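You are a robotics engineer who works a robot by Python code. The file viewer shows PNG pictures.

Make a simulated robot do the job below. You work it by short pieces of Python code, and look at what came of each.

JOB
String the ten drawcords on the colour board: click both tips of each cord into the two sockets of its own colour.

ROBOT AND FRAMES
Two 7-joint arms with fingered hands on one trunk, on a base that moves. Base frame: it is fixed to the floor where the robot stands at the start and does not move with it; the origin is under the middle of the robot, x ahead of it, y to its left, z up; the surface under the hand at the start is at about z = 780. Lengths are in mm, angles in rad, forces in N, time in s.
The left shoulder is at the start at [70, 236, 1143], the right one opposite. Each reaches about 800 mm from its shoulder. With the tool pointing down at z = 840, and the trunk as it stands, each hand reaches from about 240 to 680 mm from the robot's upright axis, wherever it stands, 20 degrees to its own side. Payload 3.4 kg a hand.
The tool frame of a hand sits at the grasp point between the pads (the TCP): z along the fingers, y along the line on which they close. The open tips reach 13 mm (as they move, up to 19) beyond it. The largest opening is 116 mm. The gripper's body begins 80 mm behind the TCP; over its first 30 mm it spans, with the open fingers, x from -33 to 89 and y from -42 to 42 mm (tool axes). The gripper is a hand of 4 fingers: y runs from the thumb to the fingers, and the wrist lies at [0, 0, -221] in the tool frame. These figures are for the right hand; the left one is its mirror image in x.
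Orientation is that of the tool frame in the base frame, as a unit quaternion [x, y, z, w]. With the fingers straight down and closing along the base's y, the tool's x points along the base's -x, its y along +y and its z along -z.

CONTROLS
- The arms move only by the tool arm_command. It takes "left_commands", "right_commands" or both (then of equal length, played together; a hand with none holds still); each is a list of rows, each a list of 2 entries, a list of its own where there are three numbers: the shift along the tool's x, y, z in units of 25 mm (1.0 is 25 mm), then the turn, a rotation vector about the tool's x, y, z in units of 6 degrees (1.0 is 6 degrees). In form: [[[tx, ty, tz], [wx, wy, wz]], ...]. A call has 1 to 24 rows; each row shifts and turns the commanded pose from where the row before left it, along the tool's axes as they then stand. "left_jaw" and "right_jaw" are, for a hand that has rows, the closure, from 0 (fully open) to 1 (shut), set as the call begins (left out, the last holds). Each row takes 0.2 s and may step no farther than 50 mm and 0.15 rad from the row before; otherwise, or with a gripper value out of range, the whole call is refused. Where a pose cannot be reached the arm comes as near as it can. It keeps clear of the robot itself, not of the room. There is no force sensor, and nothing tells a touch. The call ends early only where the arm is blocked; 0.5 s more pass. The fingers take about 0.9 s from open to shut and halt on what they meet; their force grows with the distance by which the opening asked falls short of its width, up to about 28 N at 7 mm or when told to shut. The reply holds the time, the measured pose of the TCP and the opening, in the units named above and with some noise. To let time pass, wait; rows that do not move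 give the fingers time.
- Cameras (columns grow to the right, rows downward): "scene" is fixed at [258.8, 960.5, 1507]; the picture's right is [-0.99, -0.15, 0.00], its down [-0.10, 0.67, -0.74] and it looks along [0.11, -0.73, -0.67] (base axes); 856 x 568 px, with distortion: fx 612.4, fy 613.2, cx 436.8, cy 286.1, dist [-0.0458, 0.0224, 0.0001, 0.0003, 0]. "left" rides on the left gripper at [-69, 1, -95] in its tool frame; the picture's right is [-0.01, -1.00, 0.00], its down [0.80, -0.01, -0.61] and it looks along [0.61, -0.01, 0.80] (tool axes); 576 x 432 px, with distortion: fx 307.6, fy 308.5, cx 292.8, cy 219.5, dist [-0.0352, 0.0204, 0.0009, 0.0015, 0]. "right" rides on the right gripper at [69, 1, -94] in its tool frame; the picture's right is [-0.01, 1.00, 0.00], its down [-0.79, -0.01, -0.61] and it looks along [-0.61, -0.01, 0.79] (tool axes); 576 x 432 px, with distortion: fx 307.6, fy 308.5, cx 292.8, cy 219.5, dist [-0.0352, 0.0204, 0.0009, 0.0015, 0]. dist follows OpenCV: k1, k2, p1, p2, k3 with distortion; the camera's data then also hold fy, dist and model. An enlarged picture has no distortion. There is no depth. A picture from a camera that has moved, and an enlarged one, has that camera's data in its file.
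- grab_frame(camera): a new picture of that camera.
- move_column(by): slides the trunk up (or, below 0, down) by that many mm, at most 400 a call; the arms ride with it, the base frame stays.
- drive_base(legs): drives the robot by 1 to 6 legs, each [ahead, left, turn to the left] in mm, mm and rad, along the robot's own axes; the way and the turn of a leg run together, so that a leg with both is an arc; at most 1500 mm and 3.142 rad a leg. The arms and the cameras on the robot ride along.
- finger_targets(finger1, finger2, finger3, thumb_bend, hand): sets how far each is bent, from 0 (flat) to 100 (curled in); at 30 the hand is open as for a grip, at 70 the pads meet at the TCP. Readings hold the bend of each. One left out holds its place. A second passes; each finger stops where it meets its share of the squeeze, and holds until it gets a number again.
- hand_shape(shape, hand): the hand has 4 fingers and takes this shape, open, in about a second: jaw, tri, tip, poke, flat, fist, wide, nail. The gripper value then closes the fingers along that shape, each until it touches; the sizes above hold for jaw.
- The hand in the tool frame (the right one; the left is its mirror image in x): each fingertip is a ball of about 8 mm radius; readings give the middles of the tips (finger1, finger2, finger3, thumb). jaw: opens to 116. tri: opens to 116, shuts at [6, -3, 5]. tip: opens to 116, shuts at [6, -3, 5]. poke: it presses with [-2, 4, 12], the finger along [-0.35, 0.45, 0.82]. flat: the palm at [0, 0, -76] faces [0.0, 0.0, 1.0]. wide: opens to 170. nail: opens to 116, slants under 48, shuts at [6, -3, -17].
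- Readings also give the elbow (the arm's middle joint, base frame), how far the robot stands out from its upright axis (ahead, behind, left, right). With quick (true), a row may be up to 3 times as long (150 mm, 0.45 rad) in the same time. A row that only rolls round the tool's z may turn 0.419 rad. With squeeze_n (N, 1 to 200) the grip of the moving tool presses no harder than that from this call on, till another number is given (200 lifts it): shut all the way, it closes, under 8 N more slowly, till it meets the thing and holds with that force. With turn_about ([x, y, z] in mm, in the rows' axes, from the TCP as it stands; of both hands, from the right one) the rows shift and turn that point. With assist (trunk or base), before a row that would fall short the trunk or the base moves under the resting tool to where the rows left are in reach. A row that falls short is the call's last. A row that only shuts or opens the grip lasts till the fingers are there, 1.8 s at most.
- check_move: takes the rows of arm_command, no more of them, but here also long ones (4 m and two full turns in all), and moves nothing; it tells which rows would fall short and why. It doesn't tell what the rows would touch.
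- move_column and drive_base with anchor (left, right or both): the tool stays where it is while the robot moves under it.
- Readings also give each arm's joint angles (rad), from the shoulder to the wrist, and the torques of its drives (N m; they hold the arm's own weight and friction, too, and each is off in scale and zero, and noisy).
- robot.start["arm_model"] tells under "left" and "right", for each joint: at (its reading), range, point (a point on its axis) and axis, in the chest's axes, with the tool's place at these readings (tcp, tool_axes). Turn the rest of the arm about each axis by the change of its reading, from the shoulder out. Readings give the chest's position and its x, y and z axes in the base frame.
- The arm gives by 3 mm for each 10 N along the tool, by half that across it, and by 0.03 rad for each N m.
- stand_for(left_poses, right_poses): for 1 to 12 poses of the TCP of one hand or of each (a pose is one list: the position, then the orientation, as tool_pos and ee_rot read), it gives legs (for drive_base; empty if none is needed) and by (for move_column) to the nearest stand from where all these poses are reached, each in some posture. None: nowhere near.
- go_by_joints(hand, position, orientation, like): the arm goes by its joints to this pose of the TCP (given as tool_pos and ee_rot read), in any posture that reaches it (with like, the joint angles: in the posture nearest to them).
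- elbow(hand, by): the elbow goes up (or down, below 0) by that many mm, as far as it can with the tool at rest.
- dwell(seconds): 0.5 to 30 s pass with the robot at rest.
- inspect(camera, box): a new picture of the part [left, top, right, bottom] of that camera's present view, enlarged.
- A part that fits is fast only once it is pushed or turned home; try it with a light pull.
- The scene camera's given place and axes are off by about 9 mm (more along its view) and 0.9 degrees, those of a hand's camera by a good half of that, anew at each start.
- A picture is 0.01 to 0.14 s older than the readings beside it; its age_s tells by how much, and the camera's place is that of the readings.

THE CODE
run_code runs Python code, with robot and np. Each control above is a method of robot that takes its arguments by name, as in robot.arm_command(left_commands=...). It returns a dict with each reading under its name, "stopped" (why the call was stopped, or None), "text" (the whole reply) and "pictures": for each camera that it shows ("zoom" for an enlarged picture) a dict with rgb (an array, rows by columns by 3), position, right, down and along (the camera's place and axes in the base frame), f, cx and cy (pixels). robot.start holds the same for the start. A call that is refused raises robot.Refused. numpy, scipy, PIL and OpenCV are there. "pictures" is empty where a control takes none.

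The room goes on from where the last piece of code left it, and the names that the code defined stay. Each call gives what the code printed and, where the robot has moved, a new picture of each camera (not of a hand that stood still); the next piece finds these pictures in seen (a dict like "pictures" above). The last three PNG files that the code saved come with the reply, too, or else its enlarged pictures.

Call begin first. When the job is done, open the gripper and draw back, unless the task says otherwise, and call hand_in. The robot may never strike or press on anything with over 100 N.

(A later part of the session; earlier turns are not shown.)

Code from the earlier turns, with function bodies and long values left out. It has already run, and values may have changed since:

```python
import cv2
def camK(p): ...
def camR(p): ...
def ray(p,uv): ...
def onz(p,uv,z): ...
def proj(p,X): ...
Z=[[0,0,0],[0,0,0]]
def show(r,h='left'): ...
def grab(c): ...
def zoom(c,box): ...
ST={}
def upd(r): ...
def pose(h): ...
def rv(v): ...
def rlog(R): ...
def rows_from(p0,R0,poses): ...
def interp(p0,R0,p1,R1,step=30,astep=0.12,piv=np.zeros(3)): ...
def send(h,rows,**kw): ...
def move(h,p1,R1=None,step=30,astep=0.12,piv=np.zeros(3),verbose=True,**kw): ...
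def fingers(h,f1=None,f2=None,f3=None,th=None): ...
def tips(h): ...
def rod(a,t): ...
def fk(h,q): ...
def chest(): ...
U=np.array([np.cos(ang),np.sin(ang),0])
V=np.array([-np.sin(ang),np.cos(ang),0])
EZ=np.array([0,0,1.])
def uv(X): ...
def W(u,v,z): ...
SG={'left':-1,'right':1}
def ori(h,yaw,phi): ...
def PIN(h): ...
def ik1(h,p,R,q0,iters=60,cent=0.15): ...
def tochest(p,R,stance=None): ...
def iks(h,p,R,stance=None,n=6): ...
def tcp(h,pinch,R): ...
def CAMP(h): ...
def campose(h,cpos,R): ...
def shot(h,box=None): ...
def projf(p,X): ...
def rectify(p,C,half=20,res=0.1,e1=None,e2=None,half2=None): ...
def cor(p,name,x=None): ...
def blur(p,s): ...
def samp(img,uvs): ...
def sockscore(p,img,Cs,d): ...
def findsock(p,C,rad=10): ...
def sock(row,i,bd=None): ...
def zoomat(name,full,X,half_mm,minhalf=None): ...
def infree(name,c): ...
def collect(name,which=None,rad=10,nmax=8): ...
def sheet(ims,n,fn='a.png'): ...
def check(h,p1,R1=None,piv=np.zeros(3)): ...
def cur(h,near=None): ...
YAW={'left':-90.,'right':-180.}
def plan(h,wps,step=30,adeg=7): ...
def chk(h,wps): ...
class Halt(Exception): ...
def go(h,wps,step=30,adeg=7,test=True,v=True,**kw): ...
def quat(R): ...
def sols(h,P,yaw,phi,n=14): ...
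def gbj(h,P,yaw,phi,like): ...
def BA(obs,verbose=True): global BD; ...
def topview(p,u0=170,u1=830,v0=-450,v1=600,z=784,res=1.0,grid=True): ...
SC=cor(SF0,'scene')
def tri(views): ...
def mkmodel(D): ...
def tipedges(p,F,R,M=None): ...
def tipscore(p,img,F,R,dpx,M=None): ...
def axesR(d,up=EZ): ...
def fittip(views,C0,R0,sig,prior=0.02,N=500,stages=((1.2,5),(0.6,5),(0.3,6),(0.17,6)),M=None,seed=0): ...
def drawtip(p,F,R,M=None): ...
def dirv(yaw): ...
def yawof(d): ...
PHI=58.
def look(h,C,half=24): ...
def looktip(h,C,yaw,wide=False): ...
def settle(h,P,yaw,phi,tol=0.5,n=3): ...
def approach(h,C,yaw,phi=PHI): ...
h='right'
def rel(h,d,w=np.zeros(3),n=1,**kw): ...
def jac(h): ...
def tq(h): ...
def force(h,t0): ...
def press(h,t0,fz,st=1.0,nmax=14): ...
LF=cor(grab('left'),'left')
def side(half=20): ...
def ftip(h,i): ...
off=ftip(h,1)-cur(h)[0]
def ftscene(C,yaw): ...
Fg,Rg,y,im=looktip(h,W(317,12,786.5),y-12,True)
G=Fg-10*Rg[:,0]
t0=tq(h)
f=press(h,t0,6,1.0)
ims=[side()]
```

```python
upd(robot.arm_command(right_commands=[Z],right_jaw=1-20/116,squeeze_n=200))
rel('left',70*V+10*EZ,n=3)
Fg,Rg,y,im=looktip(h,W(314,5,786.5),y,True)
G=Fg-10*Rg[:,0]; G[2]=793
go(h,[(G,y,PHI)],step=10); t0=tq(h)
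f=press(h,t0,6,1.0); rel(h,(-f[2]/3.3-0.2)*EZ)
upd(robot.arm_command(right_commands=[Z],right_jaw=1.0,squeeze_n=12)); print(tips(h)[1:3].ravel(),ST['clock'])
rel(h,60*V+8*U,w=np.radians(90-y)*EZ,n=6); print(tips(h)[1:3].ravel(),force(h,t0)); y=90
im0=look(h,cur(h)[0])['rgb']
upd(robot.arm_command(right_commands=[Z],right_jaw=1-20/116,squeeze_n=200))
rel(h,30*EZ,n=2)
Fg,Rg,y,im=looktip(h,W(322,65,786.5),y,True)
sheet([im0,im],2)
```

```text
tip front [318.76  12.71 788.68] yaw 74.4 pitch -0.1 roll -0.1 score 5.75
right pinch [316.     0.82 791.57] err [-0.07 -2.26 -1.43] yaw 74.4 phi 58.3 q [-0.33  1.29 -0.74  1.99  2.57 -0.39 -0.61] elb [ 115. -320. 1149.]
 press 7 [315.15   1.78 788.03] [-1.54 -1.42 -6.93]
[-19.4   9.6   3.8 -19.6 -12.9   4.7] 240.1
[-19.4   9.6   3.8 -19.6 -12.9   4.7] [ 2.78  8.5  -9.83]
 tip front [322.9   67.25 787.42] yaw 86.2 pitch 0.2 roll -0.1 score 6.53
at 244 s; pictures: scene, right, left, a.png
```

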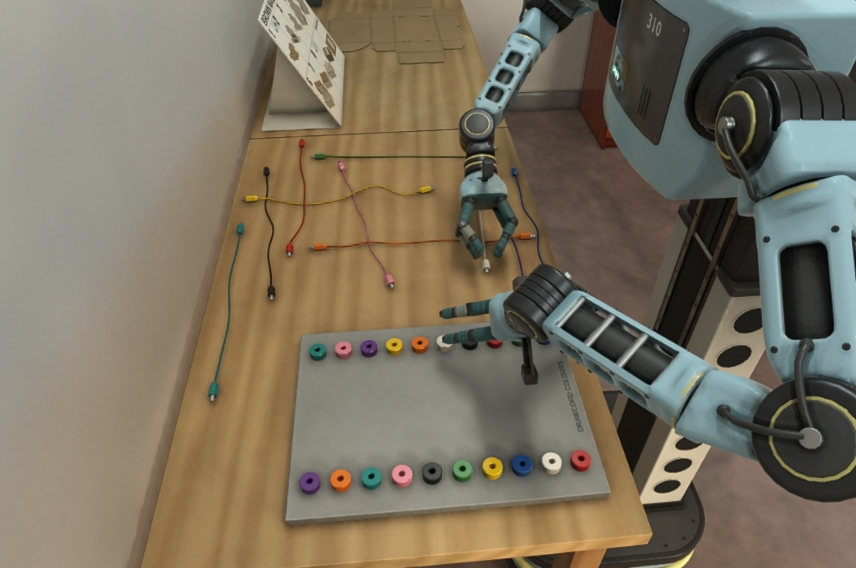

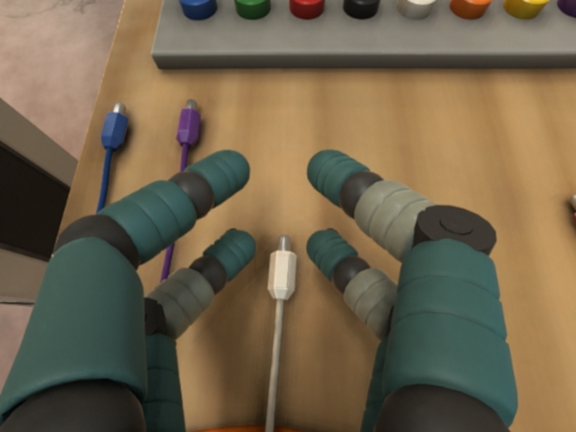

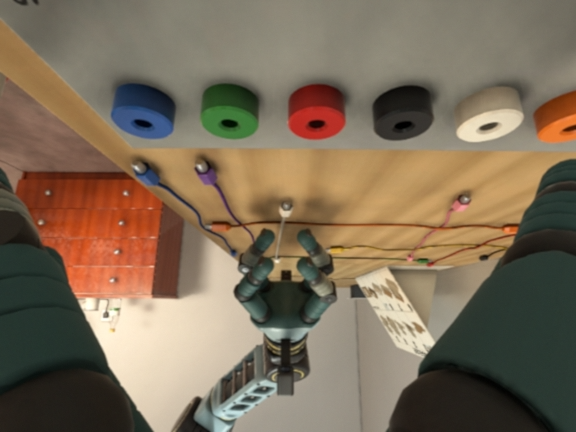

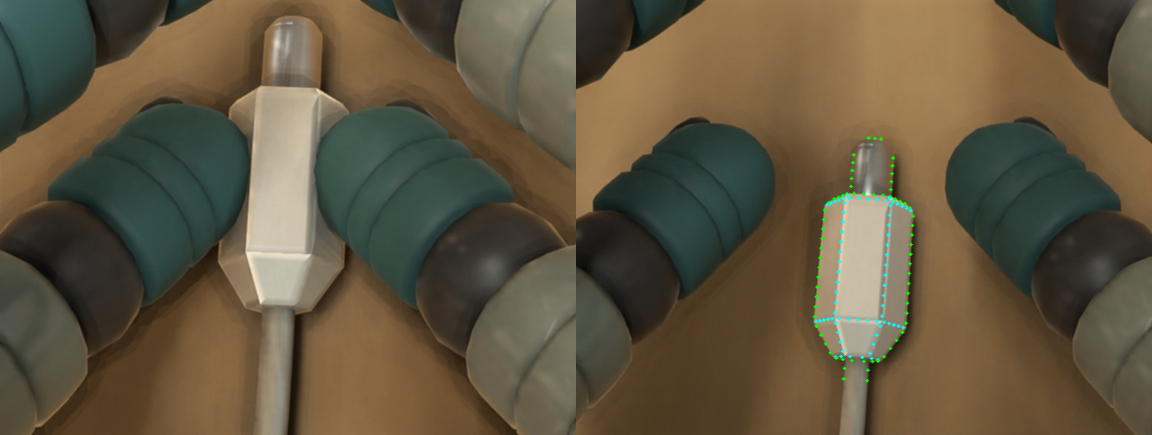

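```python
fingers(h,0,63,63,0); fingers(h,0,63,63,0)
rel('left',-35*V-10*EZ,n=2)
LF=cor(grab('left'),'left'); CT=W(323,57,792)
def side(half=17): return np.rot90(zoomat('left',LF,CT,half)['rgb'],2)[60:400,110:470]
Fg,Rg,y,im=looktip(h,W(323,57,786.5),y)
G=Fg-10*Rg[:,0]; G[2]=796
go(h,[(G,y,PHI)],step=10)
rel(h,0*EZ,w=np.radians(8)*Rg[:,0],n=2); t0=tq(h)
f=press(h,t0,9,1.0); ims=[side()]; print(uv(ftip(h,1)),uv(ftip(h,2)))
fingers(h,f2=76,f3=76); ims.append(side()); print(tips(h)[1:3].ravel(),force(h,t0),uv(ftip(h,1)),uv(ftip(h,2)))
f=press(h,t0,16,1.0); ims.append(side()); print(tips(h)[1:3].ravel(),force(h,t0),uv(ftip(h,1)),uv(ftip(h,2)))
f=press(h,t0,24,1.0); ims.append(side()); print(tips(h)[1:3].ravel(),force(h,t0),uv(ftip(h,1)),uv(ftip(h,2)))
rel(h,16*EZ); ims.append(side()); print(tips(h)[1:3].ravel())
upd(robot.dwell(seconds=3)); ims.append(side()); print(tips(h)[1:3].ravel())
sheet(ims,3)
```

```text
tip front [322.87  67.15 787.46] yaw 86.2 pitch -0.4 roll -0.3 score 6.85
right pinch [322.61  58.27 797.17] err [0.4  1.09 1.17] yaw 86.1 phi 58.3 q [ 0.04  1.16 -1.    1.98  2.1  -0.5  -0.18] elb [ 146. -308. 1115.]
 press 10 [322.07  57.05 790.16] [-0.66 -0.64 -9.79]
[340.65  53.87 788.5 ] [304.52  59.14 791.72]
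[-19.2  17.7   3.5 -19.1  -3.9  -0.2] [-2.25 -1.93 -8.15] [339.56  54.61 788.13] [318.27  52.96 793.05]
 press 2 [322.2   57.12 789.86] [ -1.01   1.15 -16.72]
[-18.8  17.2   2.5 -18.8  -5.5   0.4] [ -1.01   1.15 -16.72] [339.26  54.39 788.78] [316.84  54.1  792.91]
 press 4 [324.13  58.7  789.92] [ -1.25  -0.47 -26.93]
[-18.8  17.2   2.5 -20.   -4.8  -0.2] [ -1.25  -0.47 -26.93] [341.2   55.97 788.92] [319.29  54.48 792.13]
[-18.8  13.6   2.3 -19.4   3.6  -3.1]
[-19.4  14.4   3.9 -19.3   5.   -4.9]
at 263 s; pictures: scene, right, left, a.png
```

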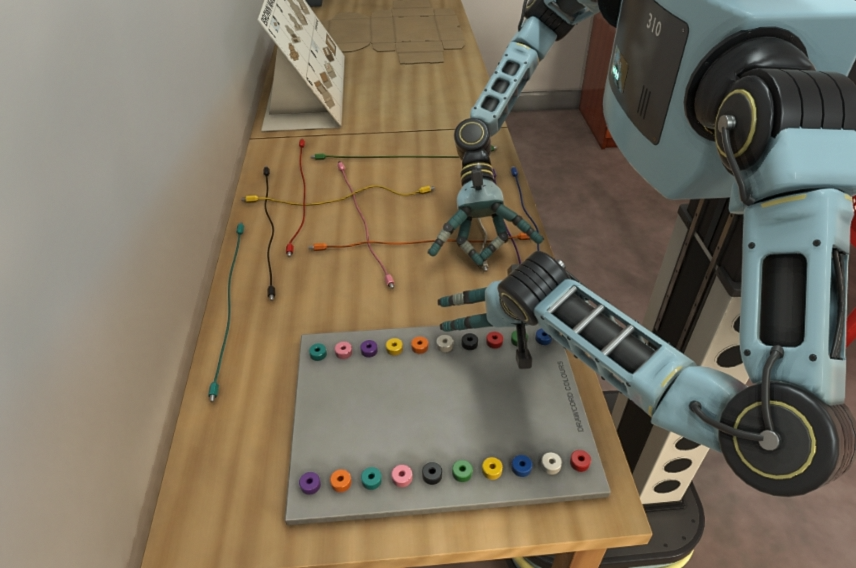

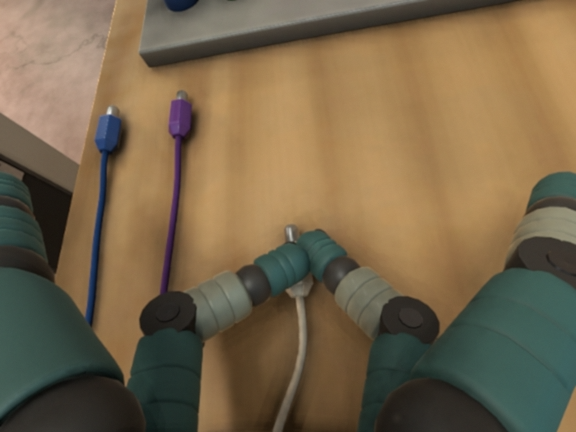

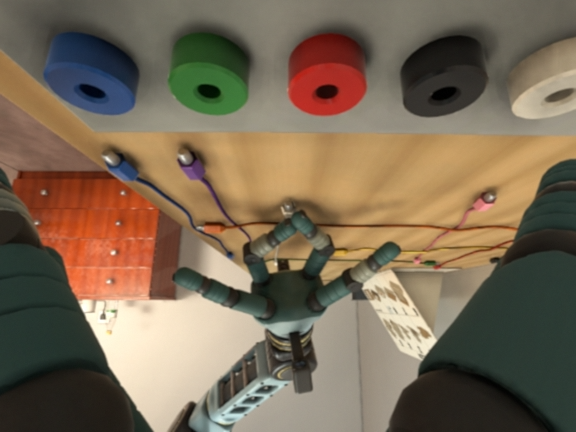

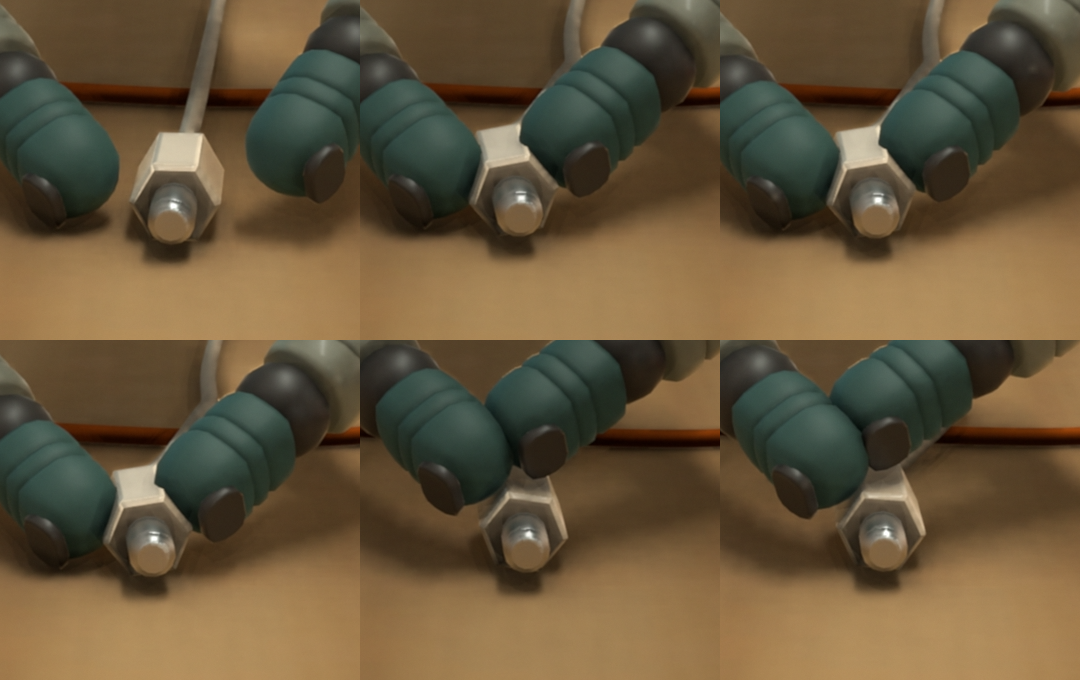

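```python
go('left',[(W(350,330,930),90,-30),(W(400,560,1000),80,-10),(W(330,760,1020),20,0)])
rel(h,15*EZ); fingers(h,0,63,63,0)
Fg,Rg,y,im=looktip(h,W(327,57,786.5),100,True)
G=Fg-10*Rg[:,0]; G[2]=797
go(h,[(G,y,PHI)],step=10); 
Fg,Rg,y,im=looktip(h,Fg-10*Rg[:,0],y)
G=Fg-10*Rg[:,0]; G[2]=793
go(h,[(G,y,PHI)],step=10); t0=tq(h)
f=press(h,t0,6,1.0); rel(h,(-f[2]/3.3+0.3)*EZ); print(force(h,t0),uv(cur(h)[0])); t0=tq(h)
fingers(h,f2=74,f3=74); print(tips(h)[1:3].ravel(),force(h,t0),uv(cur(h)[0]))
upd(robot.dwell(seconds=3)); print(tips(h)[1:3].ravel(),force(h,t0),uv(cur(h)[0]))
ims=[look(h,cur(h)[0])['rgb']]
rel(h,(185-uv(cur(h)[0])[1])*V,w=np.radians(90-y)*EZ,n=10); y=90; print(tips(h)[1:3].ravel(),force(h,t0),uv(cur(h)[0]))
ims.append(look(h,cur(h)[0])['rgb']); sheet(ims,2)
```

```text
left pinch [ 332.06  762.77 1018.56] err [ 2.06  2.77 -1.44] yaw 19.8 phi 0.1 q [ 0.53  2.08 -0.96  1.7  -1.16  1.18 -1.53] elb [  84.  657. 1352.]
 tip front [327.17  62.18 786.98] yaw 93.3 pitch -0.3 roll 0.2 score 5.72
right pinch [327.19  51.13 797.1 ] err [-0.55 -1.07  0.1 ] yaw 93.3 phi 58.0 q [ 0.1   1.13 -0.99  1.9   2.08 -0.68 -0.2 ] elb [ 155. -301. 1108.]
 tip front [325.82  63.   787.29] yaw 93.0 pitch -0.4 roll 0.0 score 6.82
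right pinch [326.87  53.54 794.4 ] err [0.53 0.53 1.4 ] yaw 92.7 phi 58.0 q [ 0.09  1.12 -0.99  1.9   2.07 -0.66 -0.2 ] elb [ 152. -303. 1105.]
 press 9 [327.45  52.53 787.78] [ 0.22 -2.91 -7.34]
[-0.5  -0.49 -2.41] [327.52  52.45 787.8 ]
[-19.1  14.8   5.  -19.6 -10.6   3.6] [ 0.73 -1.54  0.94] [326.04  54.18 788.8 ]
[-18.5  14.4   5.4 -19.6 -10.6   3.6] [ 1.1  -0.36 -0.29] [326.04  54.18 788.8 ]
[-18.5  13.2   4.1 -19.6 -10.6   3.6] [ 2.65 11.56 -5.48] [326.53 182.15 788.54]
at 285 s; pictures: scene, right, left, a.png
```

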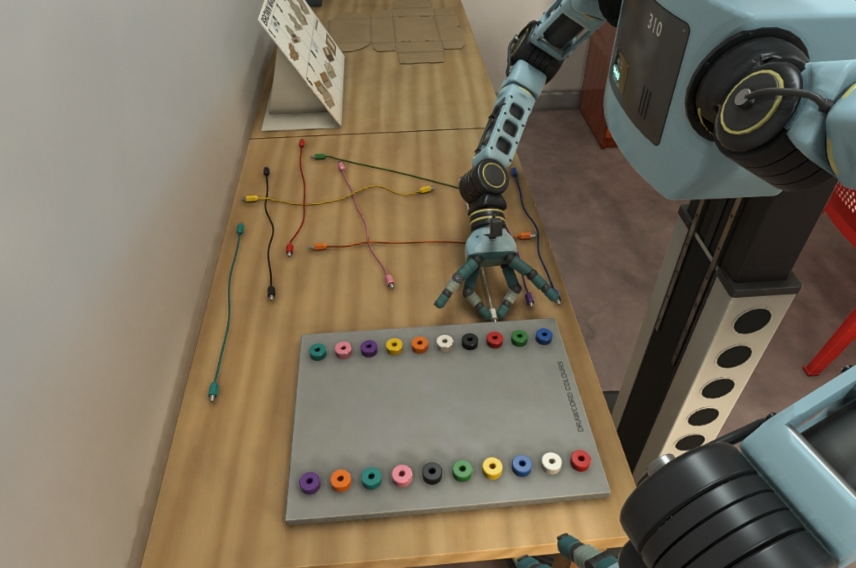

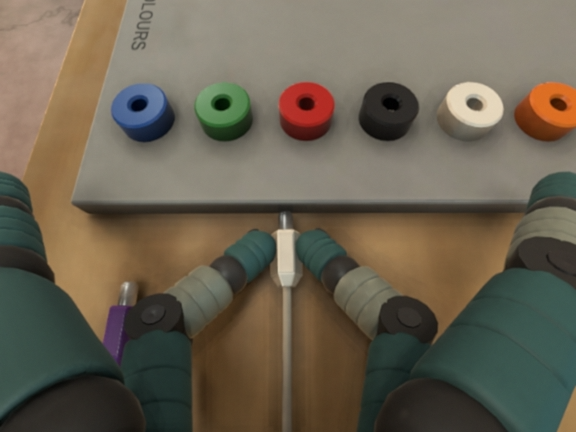

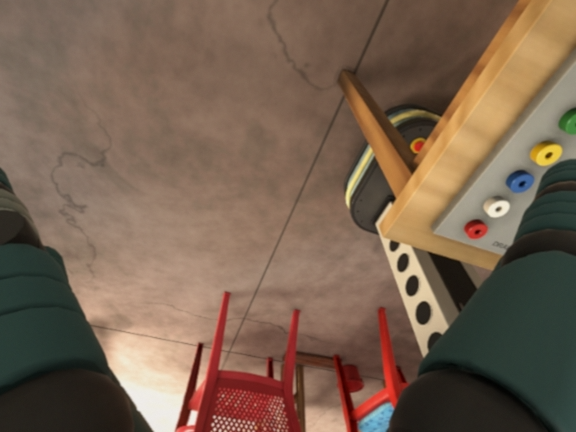

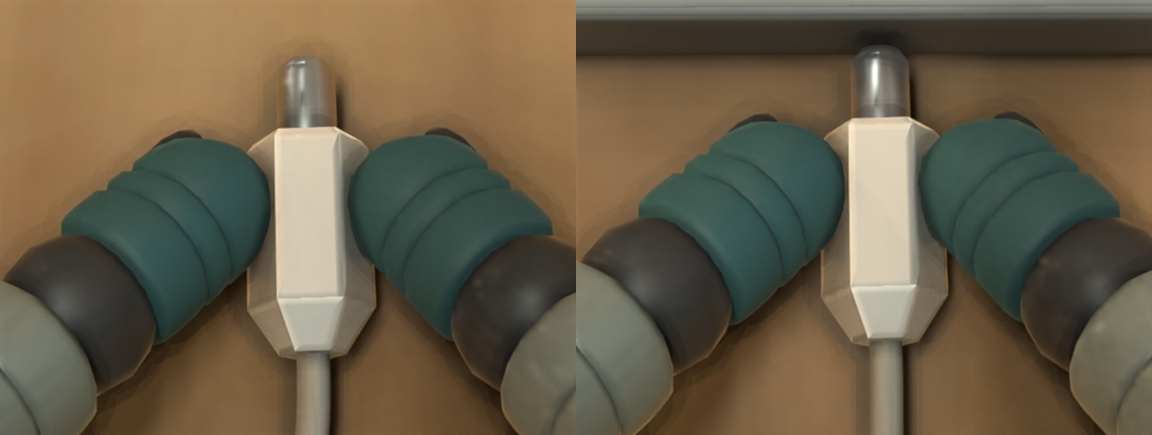

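```python
rel(h,-2*V+1*EZ); t0=tq(h)
full=cor(grab(h),h); c=projf(full,cur(h)[0]); box=[c[0]-48,c[1]-44,c[0]+48,c[1]+28]
ims=[]
for i in range(9):
    rel(h,1.5*V); print(i,tips(h)[1:3].ravel(),force(h,t0),uv(cur(h)[0]))
    if i in(0,3,5,7,8): ims.append(zoom(h,box)['rgb'][:,110:470])
    if force(h,t0)[1]>16: break
upd(robot.dwell(seconds=3)); print(tips(h)[1:3].ravel(),force(h,t0),uv(cur(h)[0])); ims.append(zoom(h,box)['rgb'][:,110:470])
sheet(ims,3)
```

```text
0 [-18.6  13.9   5.3 -19.6 -10.6   3.6] [ 1.53  3.15 -2.24] [326.47 182.01 788.62]
1 [-19.3  13.8   4.4 -19.6 -10.6   3.6] [ 1.62  4.85 -2.12] [327.33 183.83 789.22]
2 [-19.3  13.8   4.4 -19.6 -10.6   3.6] [ 1.4   5.04 -1.15] [326.77 184.87 788.24]
3 [-19.3  13.8   4.4 -19.6 -10.6   3.6] [-0.03  6.33 -1.31] [326.59 185.19 788.25]
4 [-19.3  13.8   4.4 -19.1  -9.2   4.4] [ 0.92  9.05 -2.46] [327.08 186.3  789.25]
5 [-19.3  13.8   4.4 -19.1  -9.2   4.4] [ 1.3   9.59 -3.68] [326.67 187.96 789.05]
6 [-19.3  13.8   4.4 -19.1  -9.7   2.8] [ 1.49  9.78 -3.88] [326.92 188.51 788.65]
7 [-19.3  13.8   4.4 -19.1  -9.7   2.8] [ 0.88  9.83 -3.93] [326.63 189.79 788.86]
8 [-19.1  12.9   4.3 -19.1  -9.7   2.8] [ 1.57  9.65 -4.33] [326.43 192.32 789.06]
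[-19.1  12.9   4.3 -19.1  -9.7   2.8] [ 0.94  8.59 -3.34] [326.48 192.52 789.06]
at 293 s; pictures: scene, right, a.png
```

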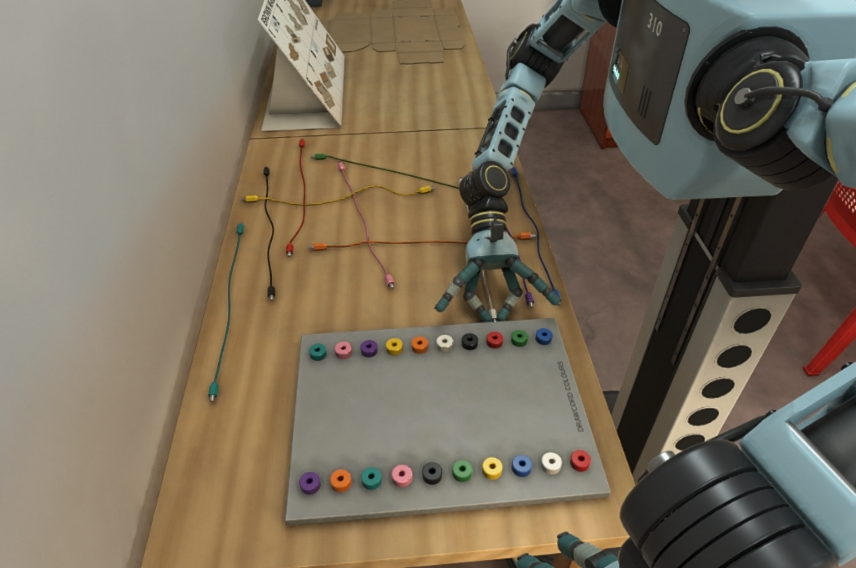

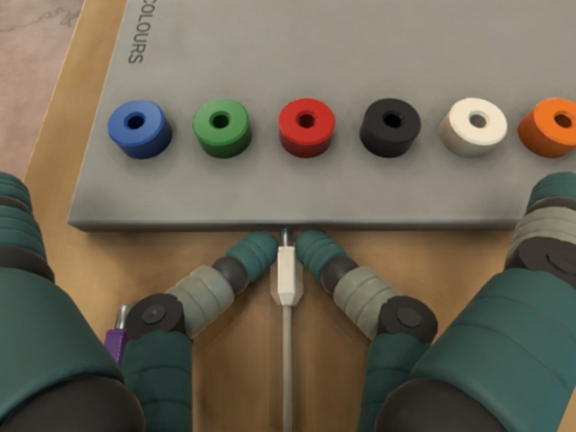

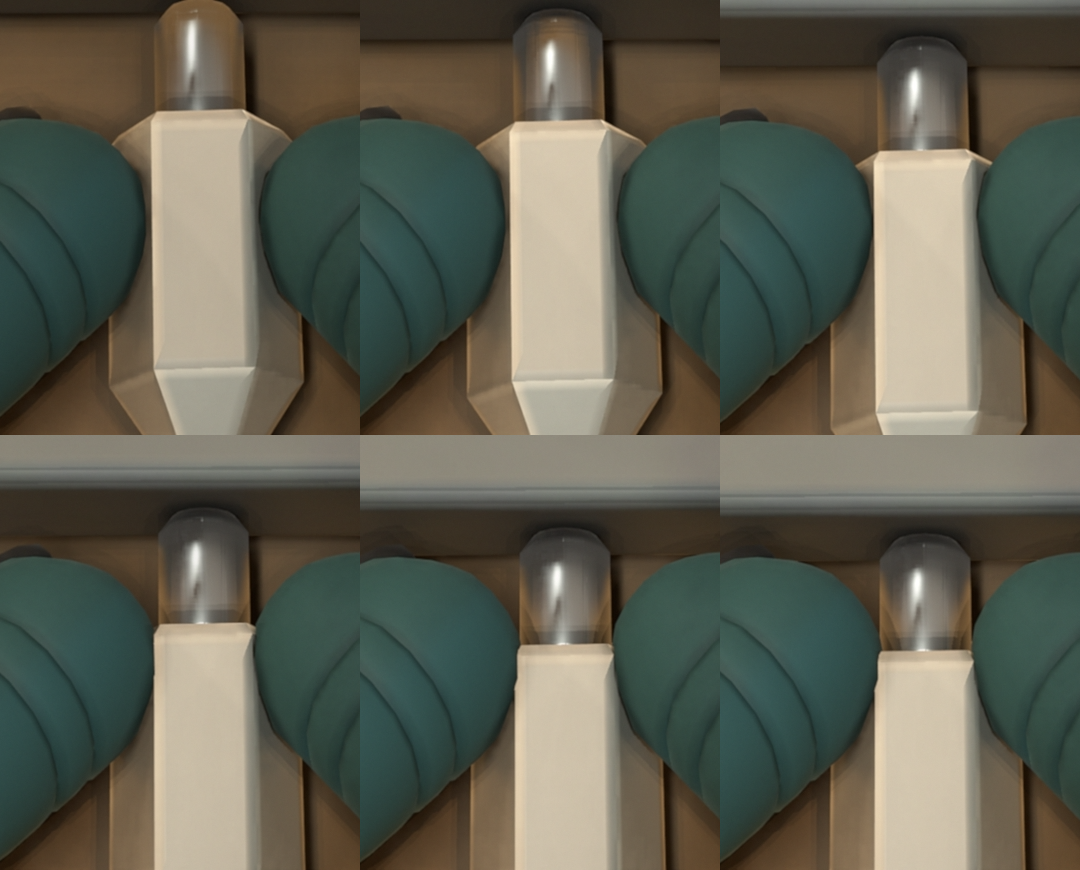

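```python
rel(h,-3*V); fingers(h,f2=62,f3=62); rel(h,12*EZ-12*V,n=2)
P0=W(326.5,172,800)
for ph in (58,66,72,77):
    go(h,[(P0,90,ph)]); go(h,[(P0-7*EZ,90,ph)],v=False); t0=tq(h); out=[]
    for i in range(14):
        rel(h,-1*EZ); f=force(h,t0); out.append((round((ftip(h,1)[2]+ftip(h,2)[2])/2,1),round(f[2],1)))
        if f[2]<-16: break
    print(ph,[(float(a),float(b)) for a,b in out])
    if ph==77: zs=zoomat('scene',SC,W(326,80,820),130)
    rel(h,14*EZ,n=2)
sheet([zs['rgb']],1)
```

```text
right pinch [326.45 173.03 800.79] err [-0.05  1.03  0.79] yaw 89.9 phi 58.1 q [ 0.28  0.86 -1.23  1.95  1.52 -0.46  0.41] elb [ 188. -257. 1055.]
58 [(792.2, -2.3), (791.3, -2.0), (791.1, -2.1), (789.7, -1.4), (789.2, -3.1), (788.5, -7.8), (787.8, -6.8), (788.9, -12.2), (789.5, -12.8), (788.4, -18.8)]
right pinch [325.02 170.81 799.5 ] err [-1.48 -1.19 -0.5 ] yaw 90.2 phi 66.2 q [ 0.15  0.83 -1.11  1.85  1.94 -0.52 -0.08] elb [ 165. -250. 1046.]
66 [(793.9, -0.1), (793.7, 0.8), (790.1, 0.2), (789.3, -0.0), (789.3, 1.8), (788.2, -1.0), (788.3, -3.2), (787.3, -5.9), (787.6, -10.4), (787.3, -14.3), (787.3, -17.4)]
right pinch [324.81 171.73 798.73] err [-1.69 -0.27 -1.27] yaw 90.0 phi 72.3 q [ 0.05  0.78 -0.99  1.76  2.11 -0.63 -0.3 ] elb [ 150. -239. 1033.]
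72 [(792.9, -0.1), (791.1, -0.2), (791.0, -0.5), (789.0, 0.6), (788.3, -0.3), (787.3, -0.3), (786.8, -3.4), (788.0, -7.6), (786.2, -7.6), (786.5, -10.1), (786.8, -13.2), (786.0, -21.2)]
right pinch [325.67 171.86 802.47] err [-0.83 -0.14  2.47] yaw 90.0 phi 76.9 q [ 0.01  0.74 -0.94  1.7   2.22 -0.71 -0.43] elb [ 144. -234. 1028.]
77 [(790.3, -2.2), (789.5, -2.2), (789.1, -2.1), (786.3, -2.2), (785.5, -2.7), (785.5, -5.4), (785.7, -8.9), (785.6, -10.9), (785.2, -15.5), (785.1, -19.0)]
at 329 s; pictures: scene, right, a.png
```

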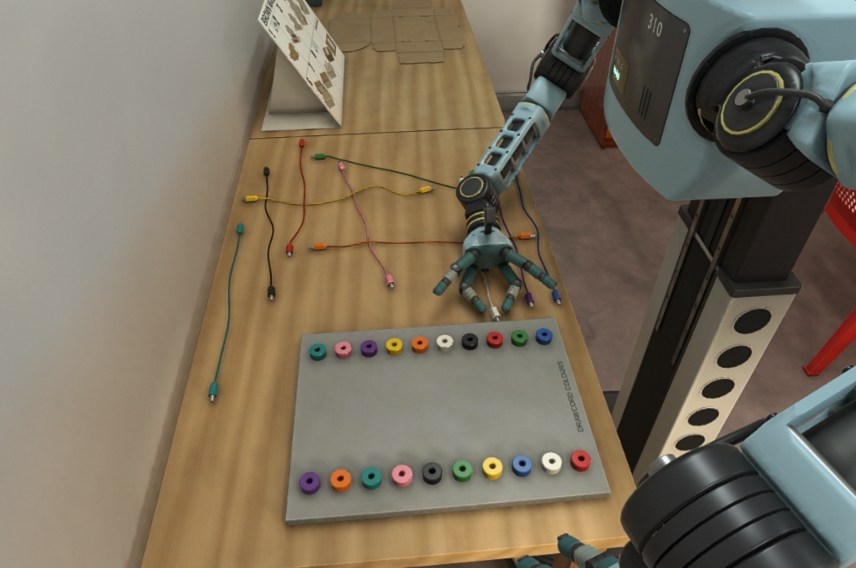

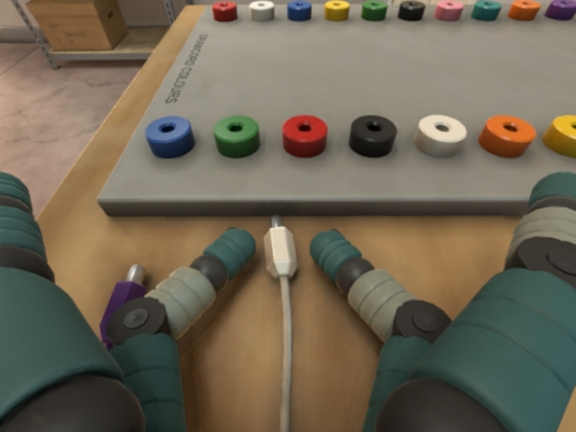

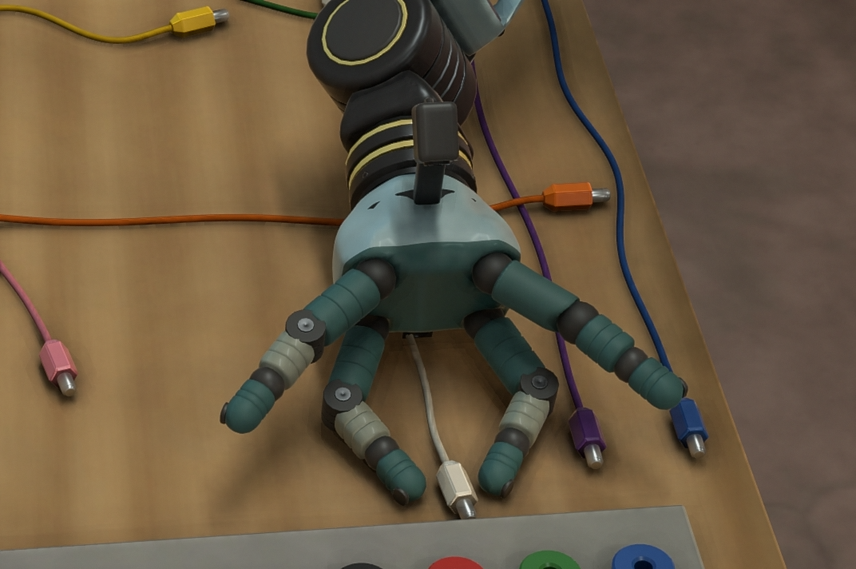

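```python
PHI=74.
Fg,Rg,y,im=looktip(h,W(322,183,786.5),99,True)
G=Fg-12*Rg[:,0]; G[2]=794
go(h,[(G,y,PHI)],step=10)
Fg,Rg,y,im=looktip(h,Fg-10*Rg[:,0],y)
G=Fg-12*Rg[:,0]; G[2]=790
go(h,[(G,y,PHI)],step=10); t0=tq(h)
f=press(h,t0,6,1.0); rel(h,(-f[2]/3.3+0.0)*EZ); print(force(h,t0),uv(cur(h)[0])); t0=tq(h)
fingers(h,f2=74,f3=74); print(tips(h)[1:3].ravel(),force(h,t0),uv(cur(h)[0]))
ims=[look(h,cur(h)[0])['rgb'][:,90:490]]
rel(h,20*EZ,n=3); print(tips(h)[1:3].ravel(),uv(cur(h)[0]))
ims.append(look(h,cur(h)[0])['rgb'][:,90:490])
upd(robot.dwell(seconds=3)); print(tips(h)[1:3].ravel())
ims.append(zoomat('scene',SC,cur(h)[0],20,25)['rgb'][60:495,228:628]); sheet(ims,3)
```

```text
tip front [323.64 188.81 787.79] yaw 98.2 pitch 0.9 roll 0.0 score 6.11
right pinch [326.14 174.78 794.19] err [ 0.79 -2.16  0.19] yaw 98.3 phi 74.1 q [ 0.14  0.7  -1.01  1.63  2.12 -0.82 -0.35] elb [ 171. -224. 1025.]
 tip front [324.78 189.9  788.19] yaw 98.1 pitch -0.8 roll 0.7 score 6.29
right pinch [327.28 179.65 789.39] err [ 0.8   1.63 -0.61] yaw 98.3 phi 74.1 q [ 0.14  0.69 -1.01  1.61  2.12 -0.82 -0.35] elb [ 173. -222. 1025.]
 press 5 [327.78 179.8  787.59] [-2.94 -1.22 -6.84]
[ 0.12  0.16 -2.3 ] [326.45 180.77 786.69]
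[-18.9  12.2   4.4 -18.7 -14.6   5.2] [-2.03 -2.36  0.81] [326.9  180.65 786.89]
[-19.   11.6   4.1 -18.7 -14.6   5.2] [327.45 179.13 806.7 ]
[-19.   11.6   4.1 -18.7 -14.6   5.2]
at 340 s; pictures: scene, right, a.png
```

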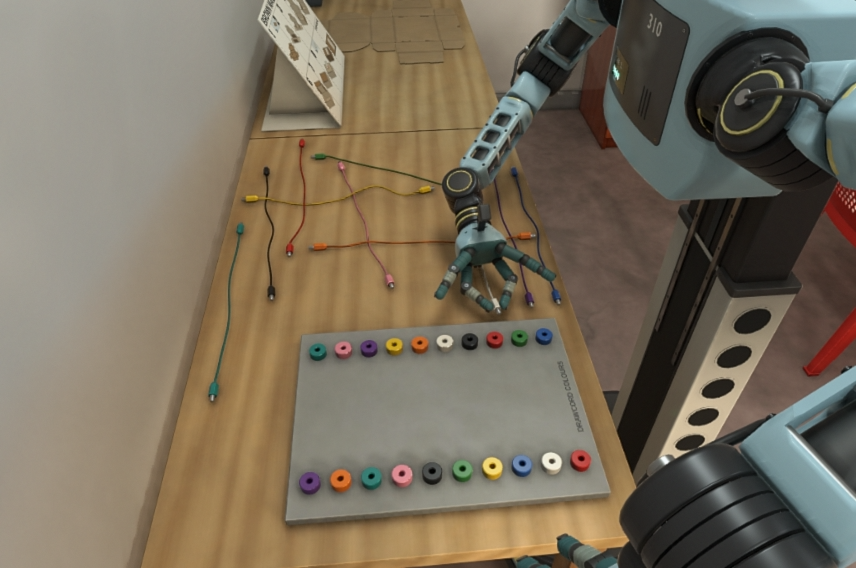

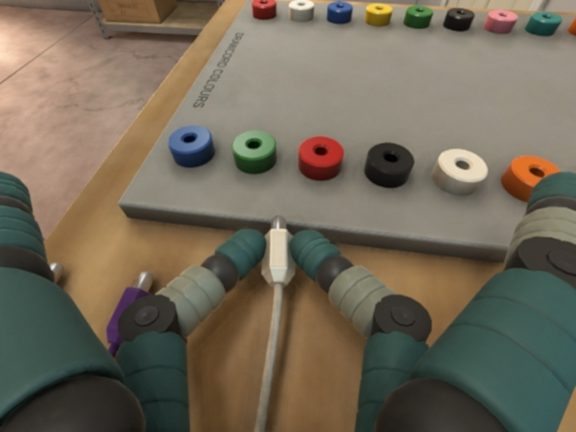

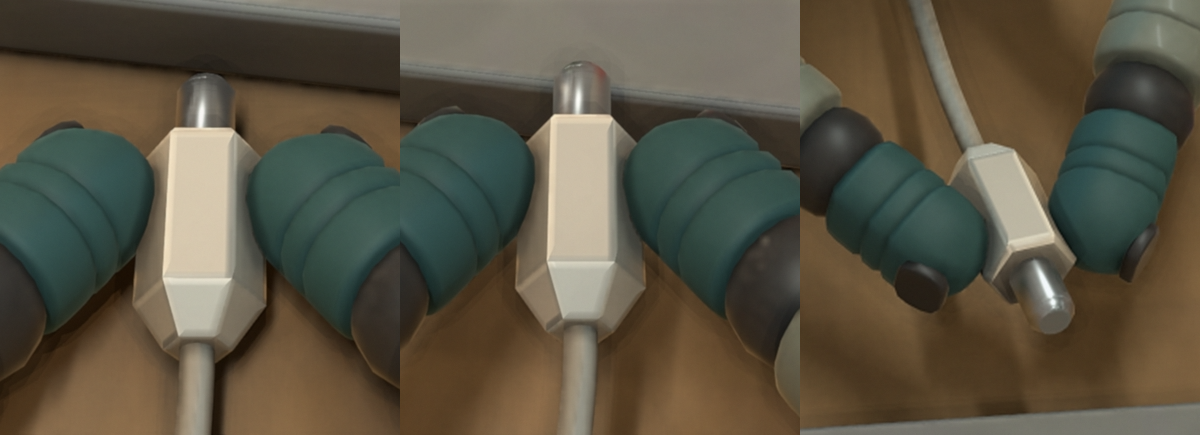

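```python
def fmask(h,p):
    m=np.ones(p['rgb'].shape[:2],np.uint8); P,R=pose(h); T=tips(h)
    for i,sg in ((1,1),(2,-1)):
        for l in range(0,36,4):
            X=P+R@(T[i]+l*np.array([0,sg*0.7,-0.7])+FOFF[h]); c=projf(p,X)
            r=8.6*p['f']/((X-p['position'])@p['along'])
            cv2.circle(m,(int(c[0]),int(c[1])),int(r),0,-1)
    return np.repeat(m[...,None].astype(np.float32),3,2)
FOFF={'left':np.zeros(3),'right':np.zeros(3)}
def nominal(h,s=11.,theta=None):
    th=np.radians(PHI if theta is None else theta); d=np.array([SG[h]*np.cos(th),0,np.sin(th)]); up=np.array([SG[h]*np.sin(th),0,-np.cos(th)])
    T=tips(h); c=(T[1]+T[2])/2
    return c+s*d, axesR(d,up)
HELD={}
def inhand(h,first=False,z=None):
    P,R=pose(h)
    Ft,Rt=nominal(h) if first else HELD[h]
    if z is None: z=look(h,P+R@(Ft-5*Rt[:,0]),23)
    z['mask']=fmask(h,z)
    F,Rw,sc,mu=fittip([z],P+R@(Ft-10*Rt[:,0]),R@Rt,[3,1.2,1.5,8,5,4] if first else [1.5,1,1.2,6,5,4],prior=0.01)
    HELD[h]=(R.T@(F-P),R.T@Rw); Ft,Rt=HELD[h]; T=tips(h); c=(T[1]+T[2])/2
    o=Rt.T@(c-Ft)
    print(' held: pinch in tip frame',o,'theta %.1f side %.1f roll %.1f score %.2f'%(np.degrees(np.arctan2(Rt[2,0],SG[h]*Rt[0,0])),np.degrees(np.arcsin(Rt[1,0])),np.degrees(np.arcsin(Rt[1,2])),sc))
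    im=drawtip(z,F,Rw); e=cv2.Canny((z['mask'][...,0]*255).astype(np.uint8),50,100); im[e>0]=(255,0,255)
    return F,Rw,im
F,Rw,im1=inhand(h,True)
SK=sock('A',5)
go(h,[(W(335,185,850),100,60),(W(390,225,865),160,10),(SK+50*EZ,200,-16)])
F,Rw,im2=inhand(h); print(uv(F),uv(Rw[:,0]))
sheet([im1,im2],2)
```

```text
held: pinch in tip frame [-9.95 -0.54 -0.37] theta 74.0 side -1.1 roll 2.7 score 5.85
right pinch [415.25 248.97 855.94] err [-0.62  0.97 -0.05] yaw 200.1 phi -15.8 q [ 1.22  0.13 -1.86  1.84  0.85 -1.33 -0.05] elb [ 381.  -72. 1142.]
 held: pinch in tip frame [-11.92  -2.61  -4.12] theta 72.8 side 11.8 roll -4.4 score 3.28
[411.45 245.47 845.43] [-0.09  0.18 -0.98]
at 345 s; pictures: scene, right, a.png
```

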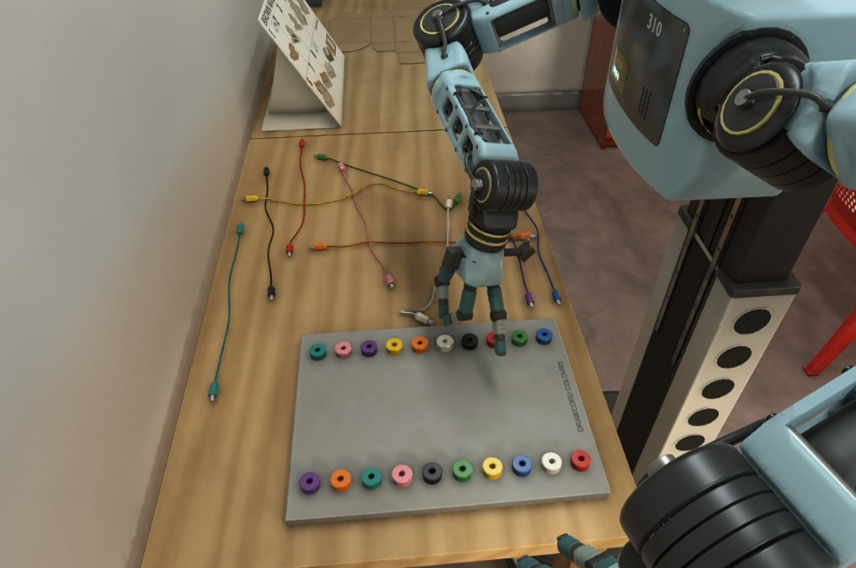

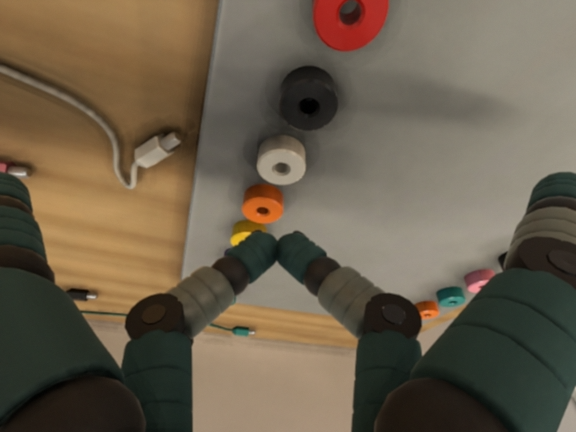

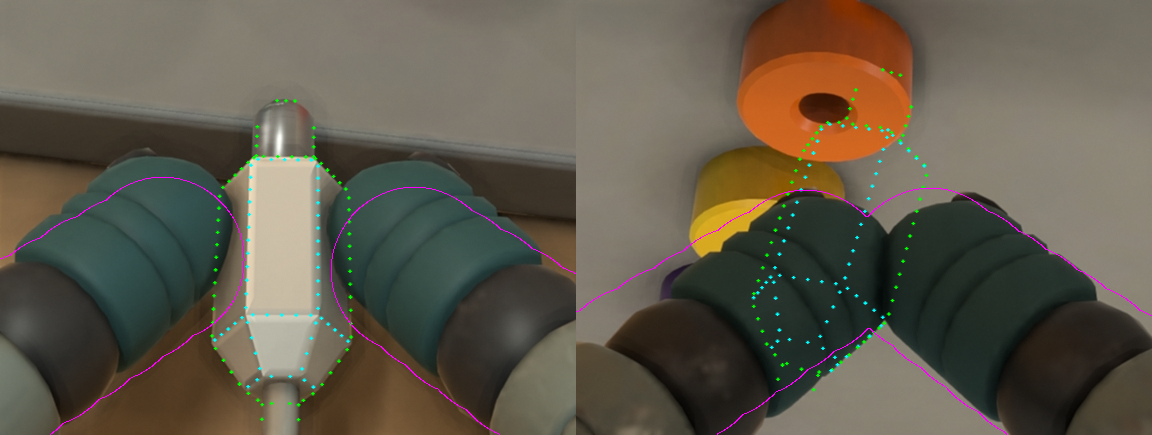

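```python
print(tips(h),ST[h+'_bend'])
fingers(h,f2=61,f3=61)
go(h,[(W(445,190,850),150,30)])
def tv(p,C,half=60,res=0.25,z=786,grid=20):
    "top view about C: up = +u, left = +v"
    c=uv(C); im=rectify(p,W(c[0],c[1],z),half,res).copy(); n=im.shape[0]
    for u in range(int(np.ceil((c[0]-half)/grid))*grid,int(c[0]+half),grid):
        yy=int((c[0]+half-u)/res); cv2.putText(im,str(u),(0,yy+4),0,0.38,(255,255,255),1)
        for v in range(int(np.ceil((c[1]-half)/grid))*grid,int(c[1]+half),grid): cv2.drawMarker(im,(int((c[1]+half-v)/res),yy),(255,255,255),0,3,1)
    for v in range(int(np.ceil((c[1]-half)/grid))*grid,int(c[1]+half),grid): cv2.putText(im,str(v),(int((c[1]+half-v)/res)-12,10),0,0.38,(255,255,255),1)
    return im
sheet([tv(look(h,W(445,190,786),60),W(445,190,786))],1)
```

```text
[[ 19.3  91.6 -11.4]
 [-18.7   4.9   2.7]
 [-19.1  -8.    2.8]
 [ 19.5 -91.5 -11. ]] [0.0, 72.0, 70.0, 3.0]
right pinch [445.36 188.51 849.82] err [ 0.36 -1.49 -0.18] yaw 149.9 phi 29.5 q [ 1.04  0.27 -1.45  1.35  1.6  -1.43 -0.04] elb [ 360. -114. 1110.]
at 348 s; pictures: scene, right, a.png
```

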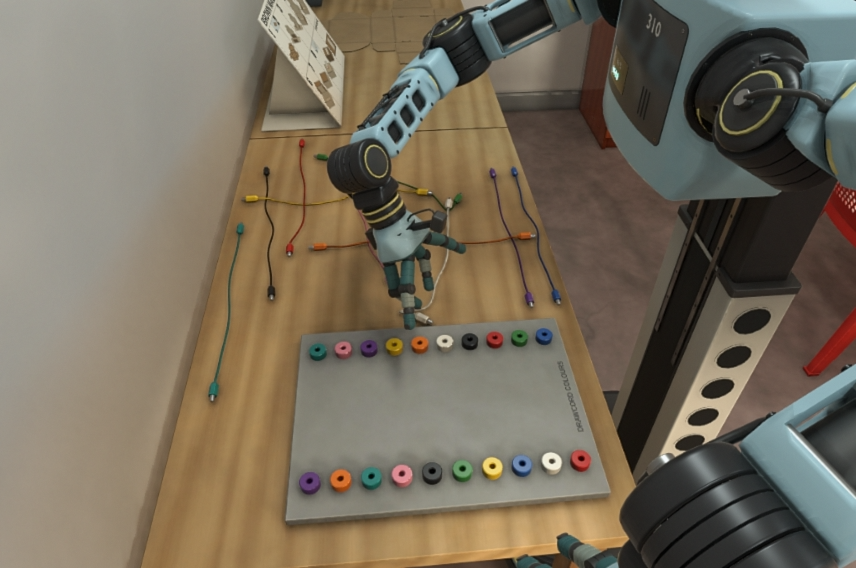

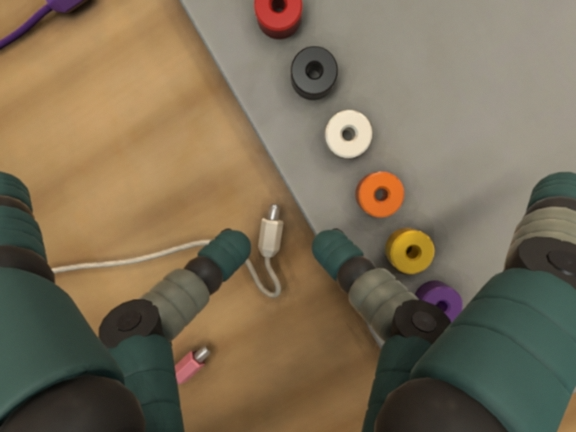

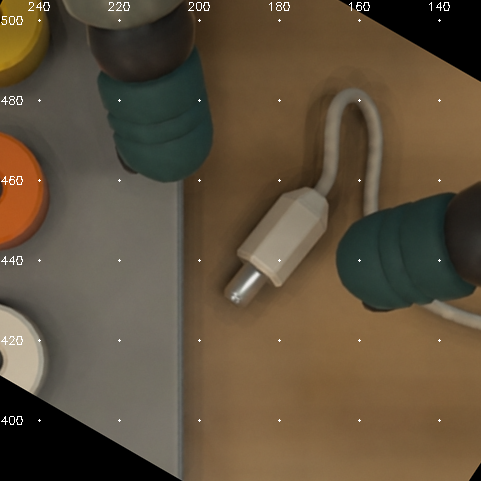

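```python
def ztouch(phi): return 780.3+max(11.5*np.cos(np.radians(phi))+2.8*np.sin(np.radians(phi)),0) if phi>45 else 791.0
def pinch_on_table(h,C,yaw,phi,s=11,op=63,wide=True,beta=0,hover=14):
    Fg,Rg,y,im=looktip(h,C,yaw,wide)
    G=Fg-s*Rg[:,0]; G[2]=786+hover
    fingers(h,f2=op,f3=op)
    go(h,[(G,y,phi)],step=15,v=False)
    if beta: rel(h,0*EZ,w=np.radians(beta)*Rg[:,0],n=2)
    Fg,Rg,y2,im=looktip(h,Fg-10*Rg[:,0],y)
    G=Fg-s*Rg[:,0]; P=cur(h)[0]; d=G-P; d[2]=ztouch(phi)+3+abs(np.sin(np.radians(beta)))*18-P[2]
    rel(h,d,w=np.radians(y2-y)*EZ,n=2); t0=tq(h)
    f=press(h,t0,6,1.0); rel(h,(-f[2]/3.3-0.3)*EZ)
    fingers(h,f2=74,f3=74); print(' closed',tips(h)[1:3].ravel(),force(h,t0),uv(cur(h)[0]))
    return y2,im
y,im=pinch_on_table(h,W(445,179,786.5),143,30,op=64)
im1=look(h,cur(h)[0])['rgb']
rel(h,-35*V+0*U,w=np.radians(90-y)*EZ,n=10); print(tips(h)[1:3].ravel(),uv(cur(h)[0]))
rel(h,15*V-20*U,n=3); print(tips(h)[1:3].ravel(),uv(cur(h)[0]))
fingers(h,f2=62,f3=62); rel(h,30*EZ,n=2); YAW[h]=90
sheet([im,im1],2)
```

```text
tip front [437.49 186.12 786.54] yaw 140.7 pitch -0.6 roll 1.0 score 5.40
 tip front [437.9  187.1  785.99] yaw 140.6 pitch 0.6 roll -0.2 score 6.26
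 press 7 [445.8  182.19 789.33] [ 0.3   0.6  -6.42]
 closed [-19.2  12.5   3.8 -19.2  -9.1   3. ] [-0.22 -1.4   0.02] [445.65 182.52 789.21]
[-19.5  12.3   5.5 -18.5  -8.6   3.6] [445.04 147.34 790.13]
[-19.5  12.3   5.5 -18.5  -8.6   3.6] [425.83 160.98 790.36]
at 362 s; pictures: scene, right, a.png
```

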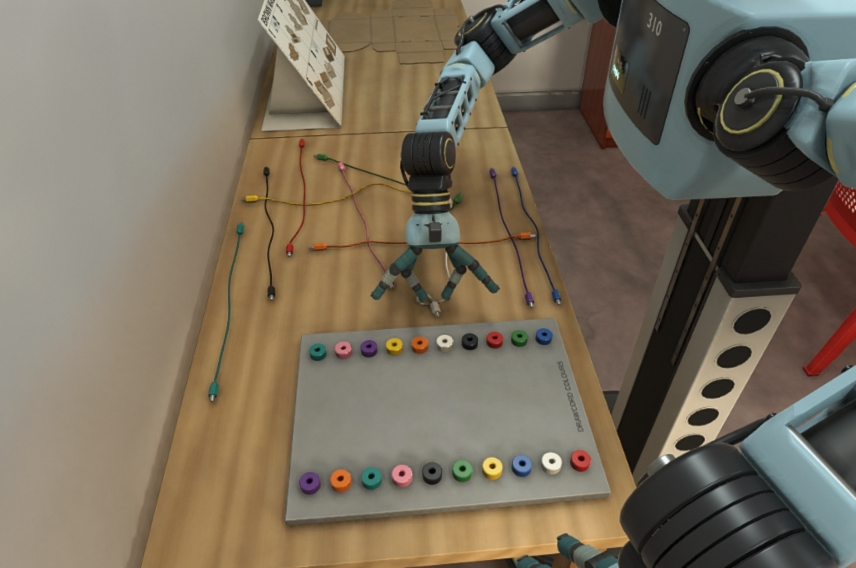

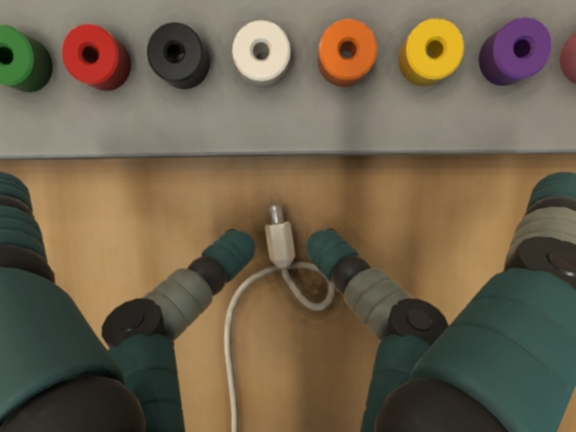

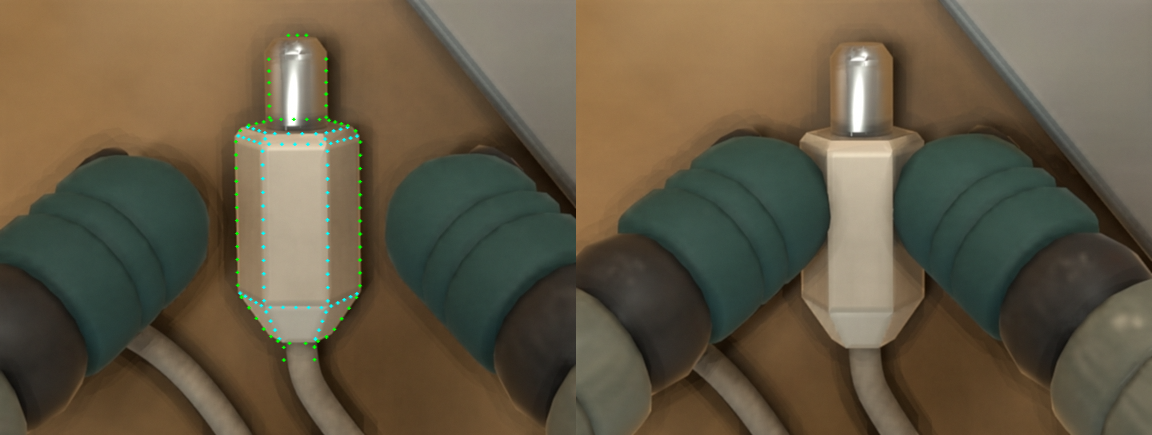

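```python
PHI=77.
go(h,[(W(424,163,825),93,PHI)])
y,im=pinch_on_table(h,W(424,165,786.5),95,PHI,s=13,beta=5)
full=cor(grab(h),h); c=projf(full,cur(h)[0]); box=[c[0]-56,c[1]-46,c[0]+56,c[1]+38]
def zz(): return zoom(h,box)['rgb'][:,130:450]
ims=[im[:,130:450],zz()]
for d in (3,6):
    upd(robot.dwell(seconds=d)); print(tips(h)[1:3].ravel()); ims.append(zz())
sheet(ims,4)
```

```text
right pinch [424.47 163.38 824.68] err [ 0.47  0.38 -0.32] yaw 93.4 phi 77.3 q [ 0.33  0.65 -0.99  1.46  2.29 -0.9  -0.33] elb [ 212. -212. 1029.]
 tip front [421.17 167.13 787.09] yaw 97.8 pitch -0.1 roll -0.2 score 6.16
 tip front [421.79 167.72 788.08] yaw 97.8 pitch -0.8 roll 0.4 score 6.45
 press 6 [425.37 153.06 787.74] [-2.24  2.35 -8.53]
 closed [-19.5  14.8   4.9 -18.3  -8.9   2.7] [-0.38 -0.64 -1.83] [424.25 153.47 788.95]
[-19.5  14.8   4.9 -18.3  -8.9   2.7]
[-19.5  14.8   4.9 -18.3  -8.9   2.7]
at 381 s; pictures: scene, right, a.png
```

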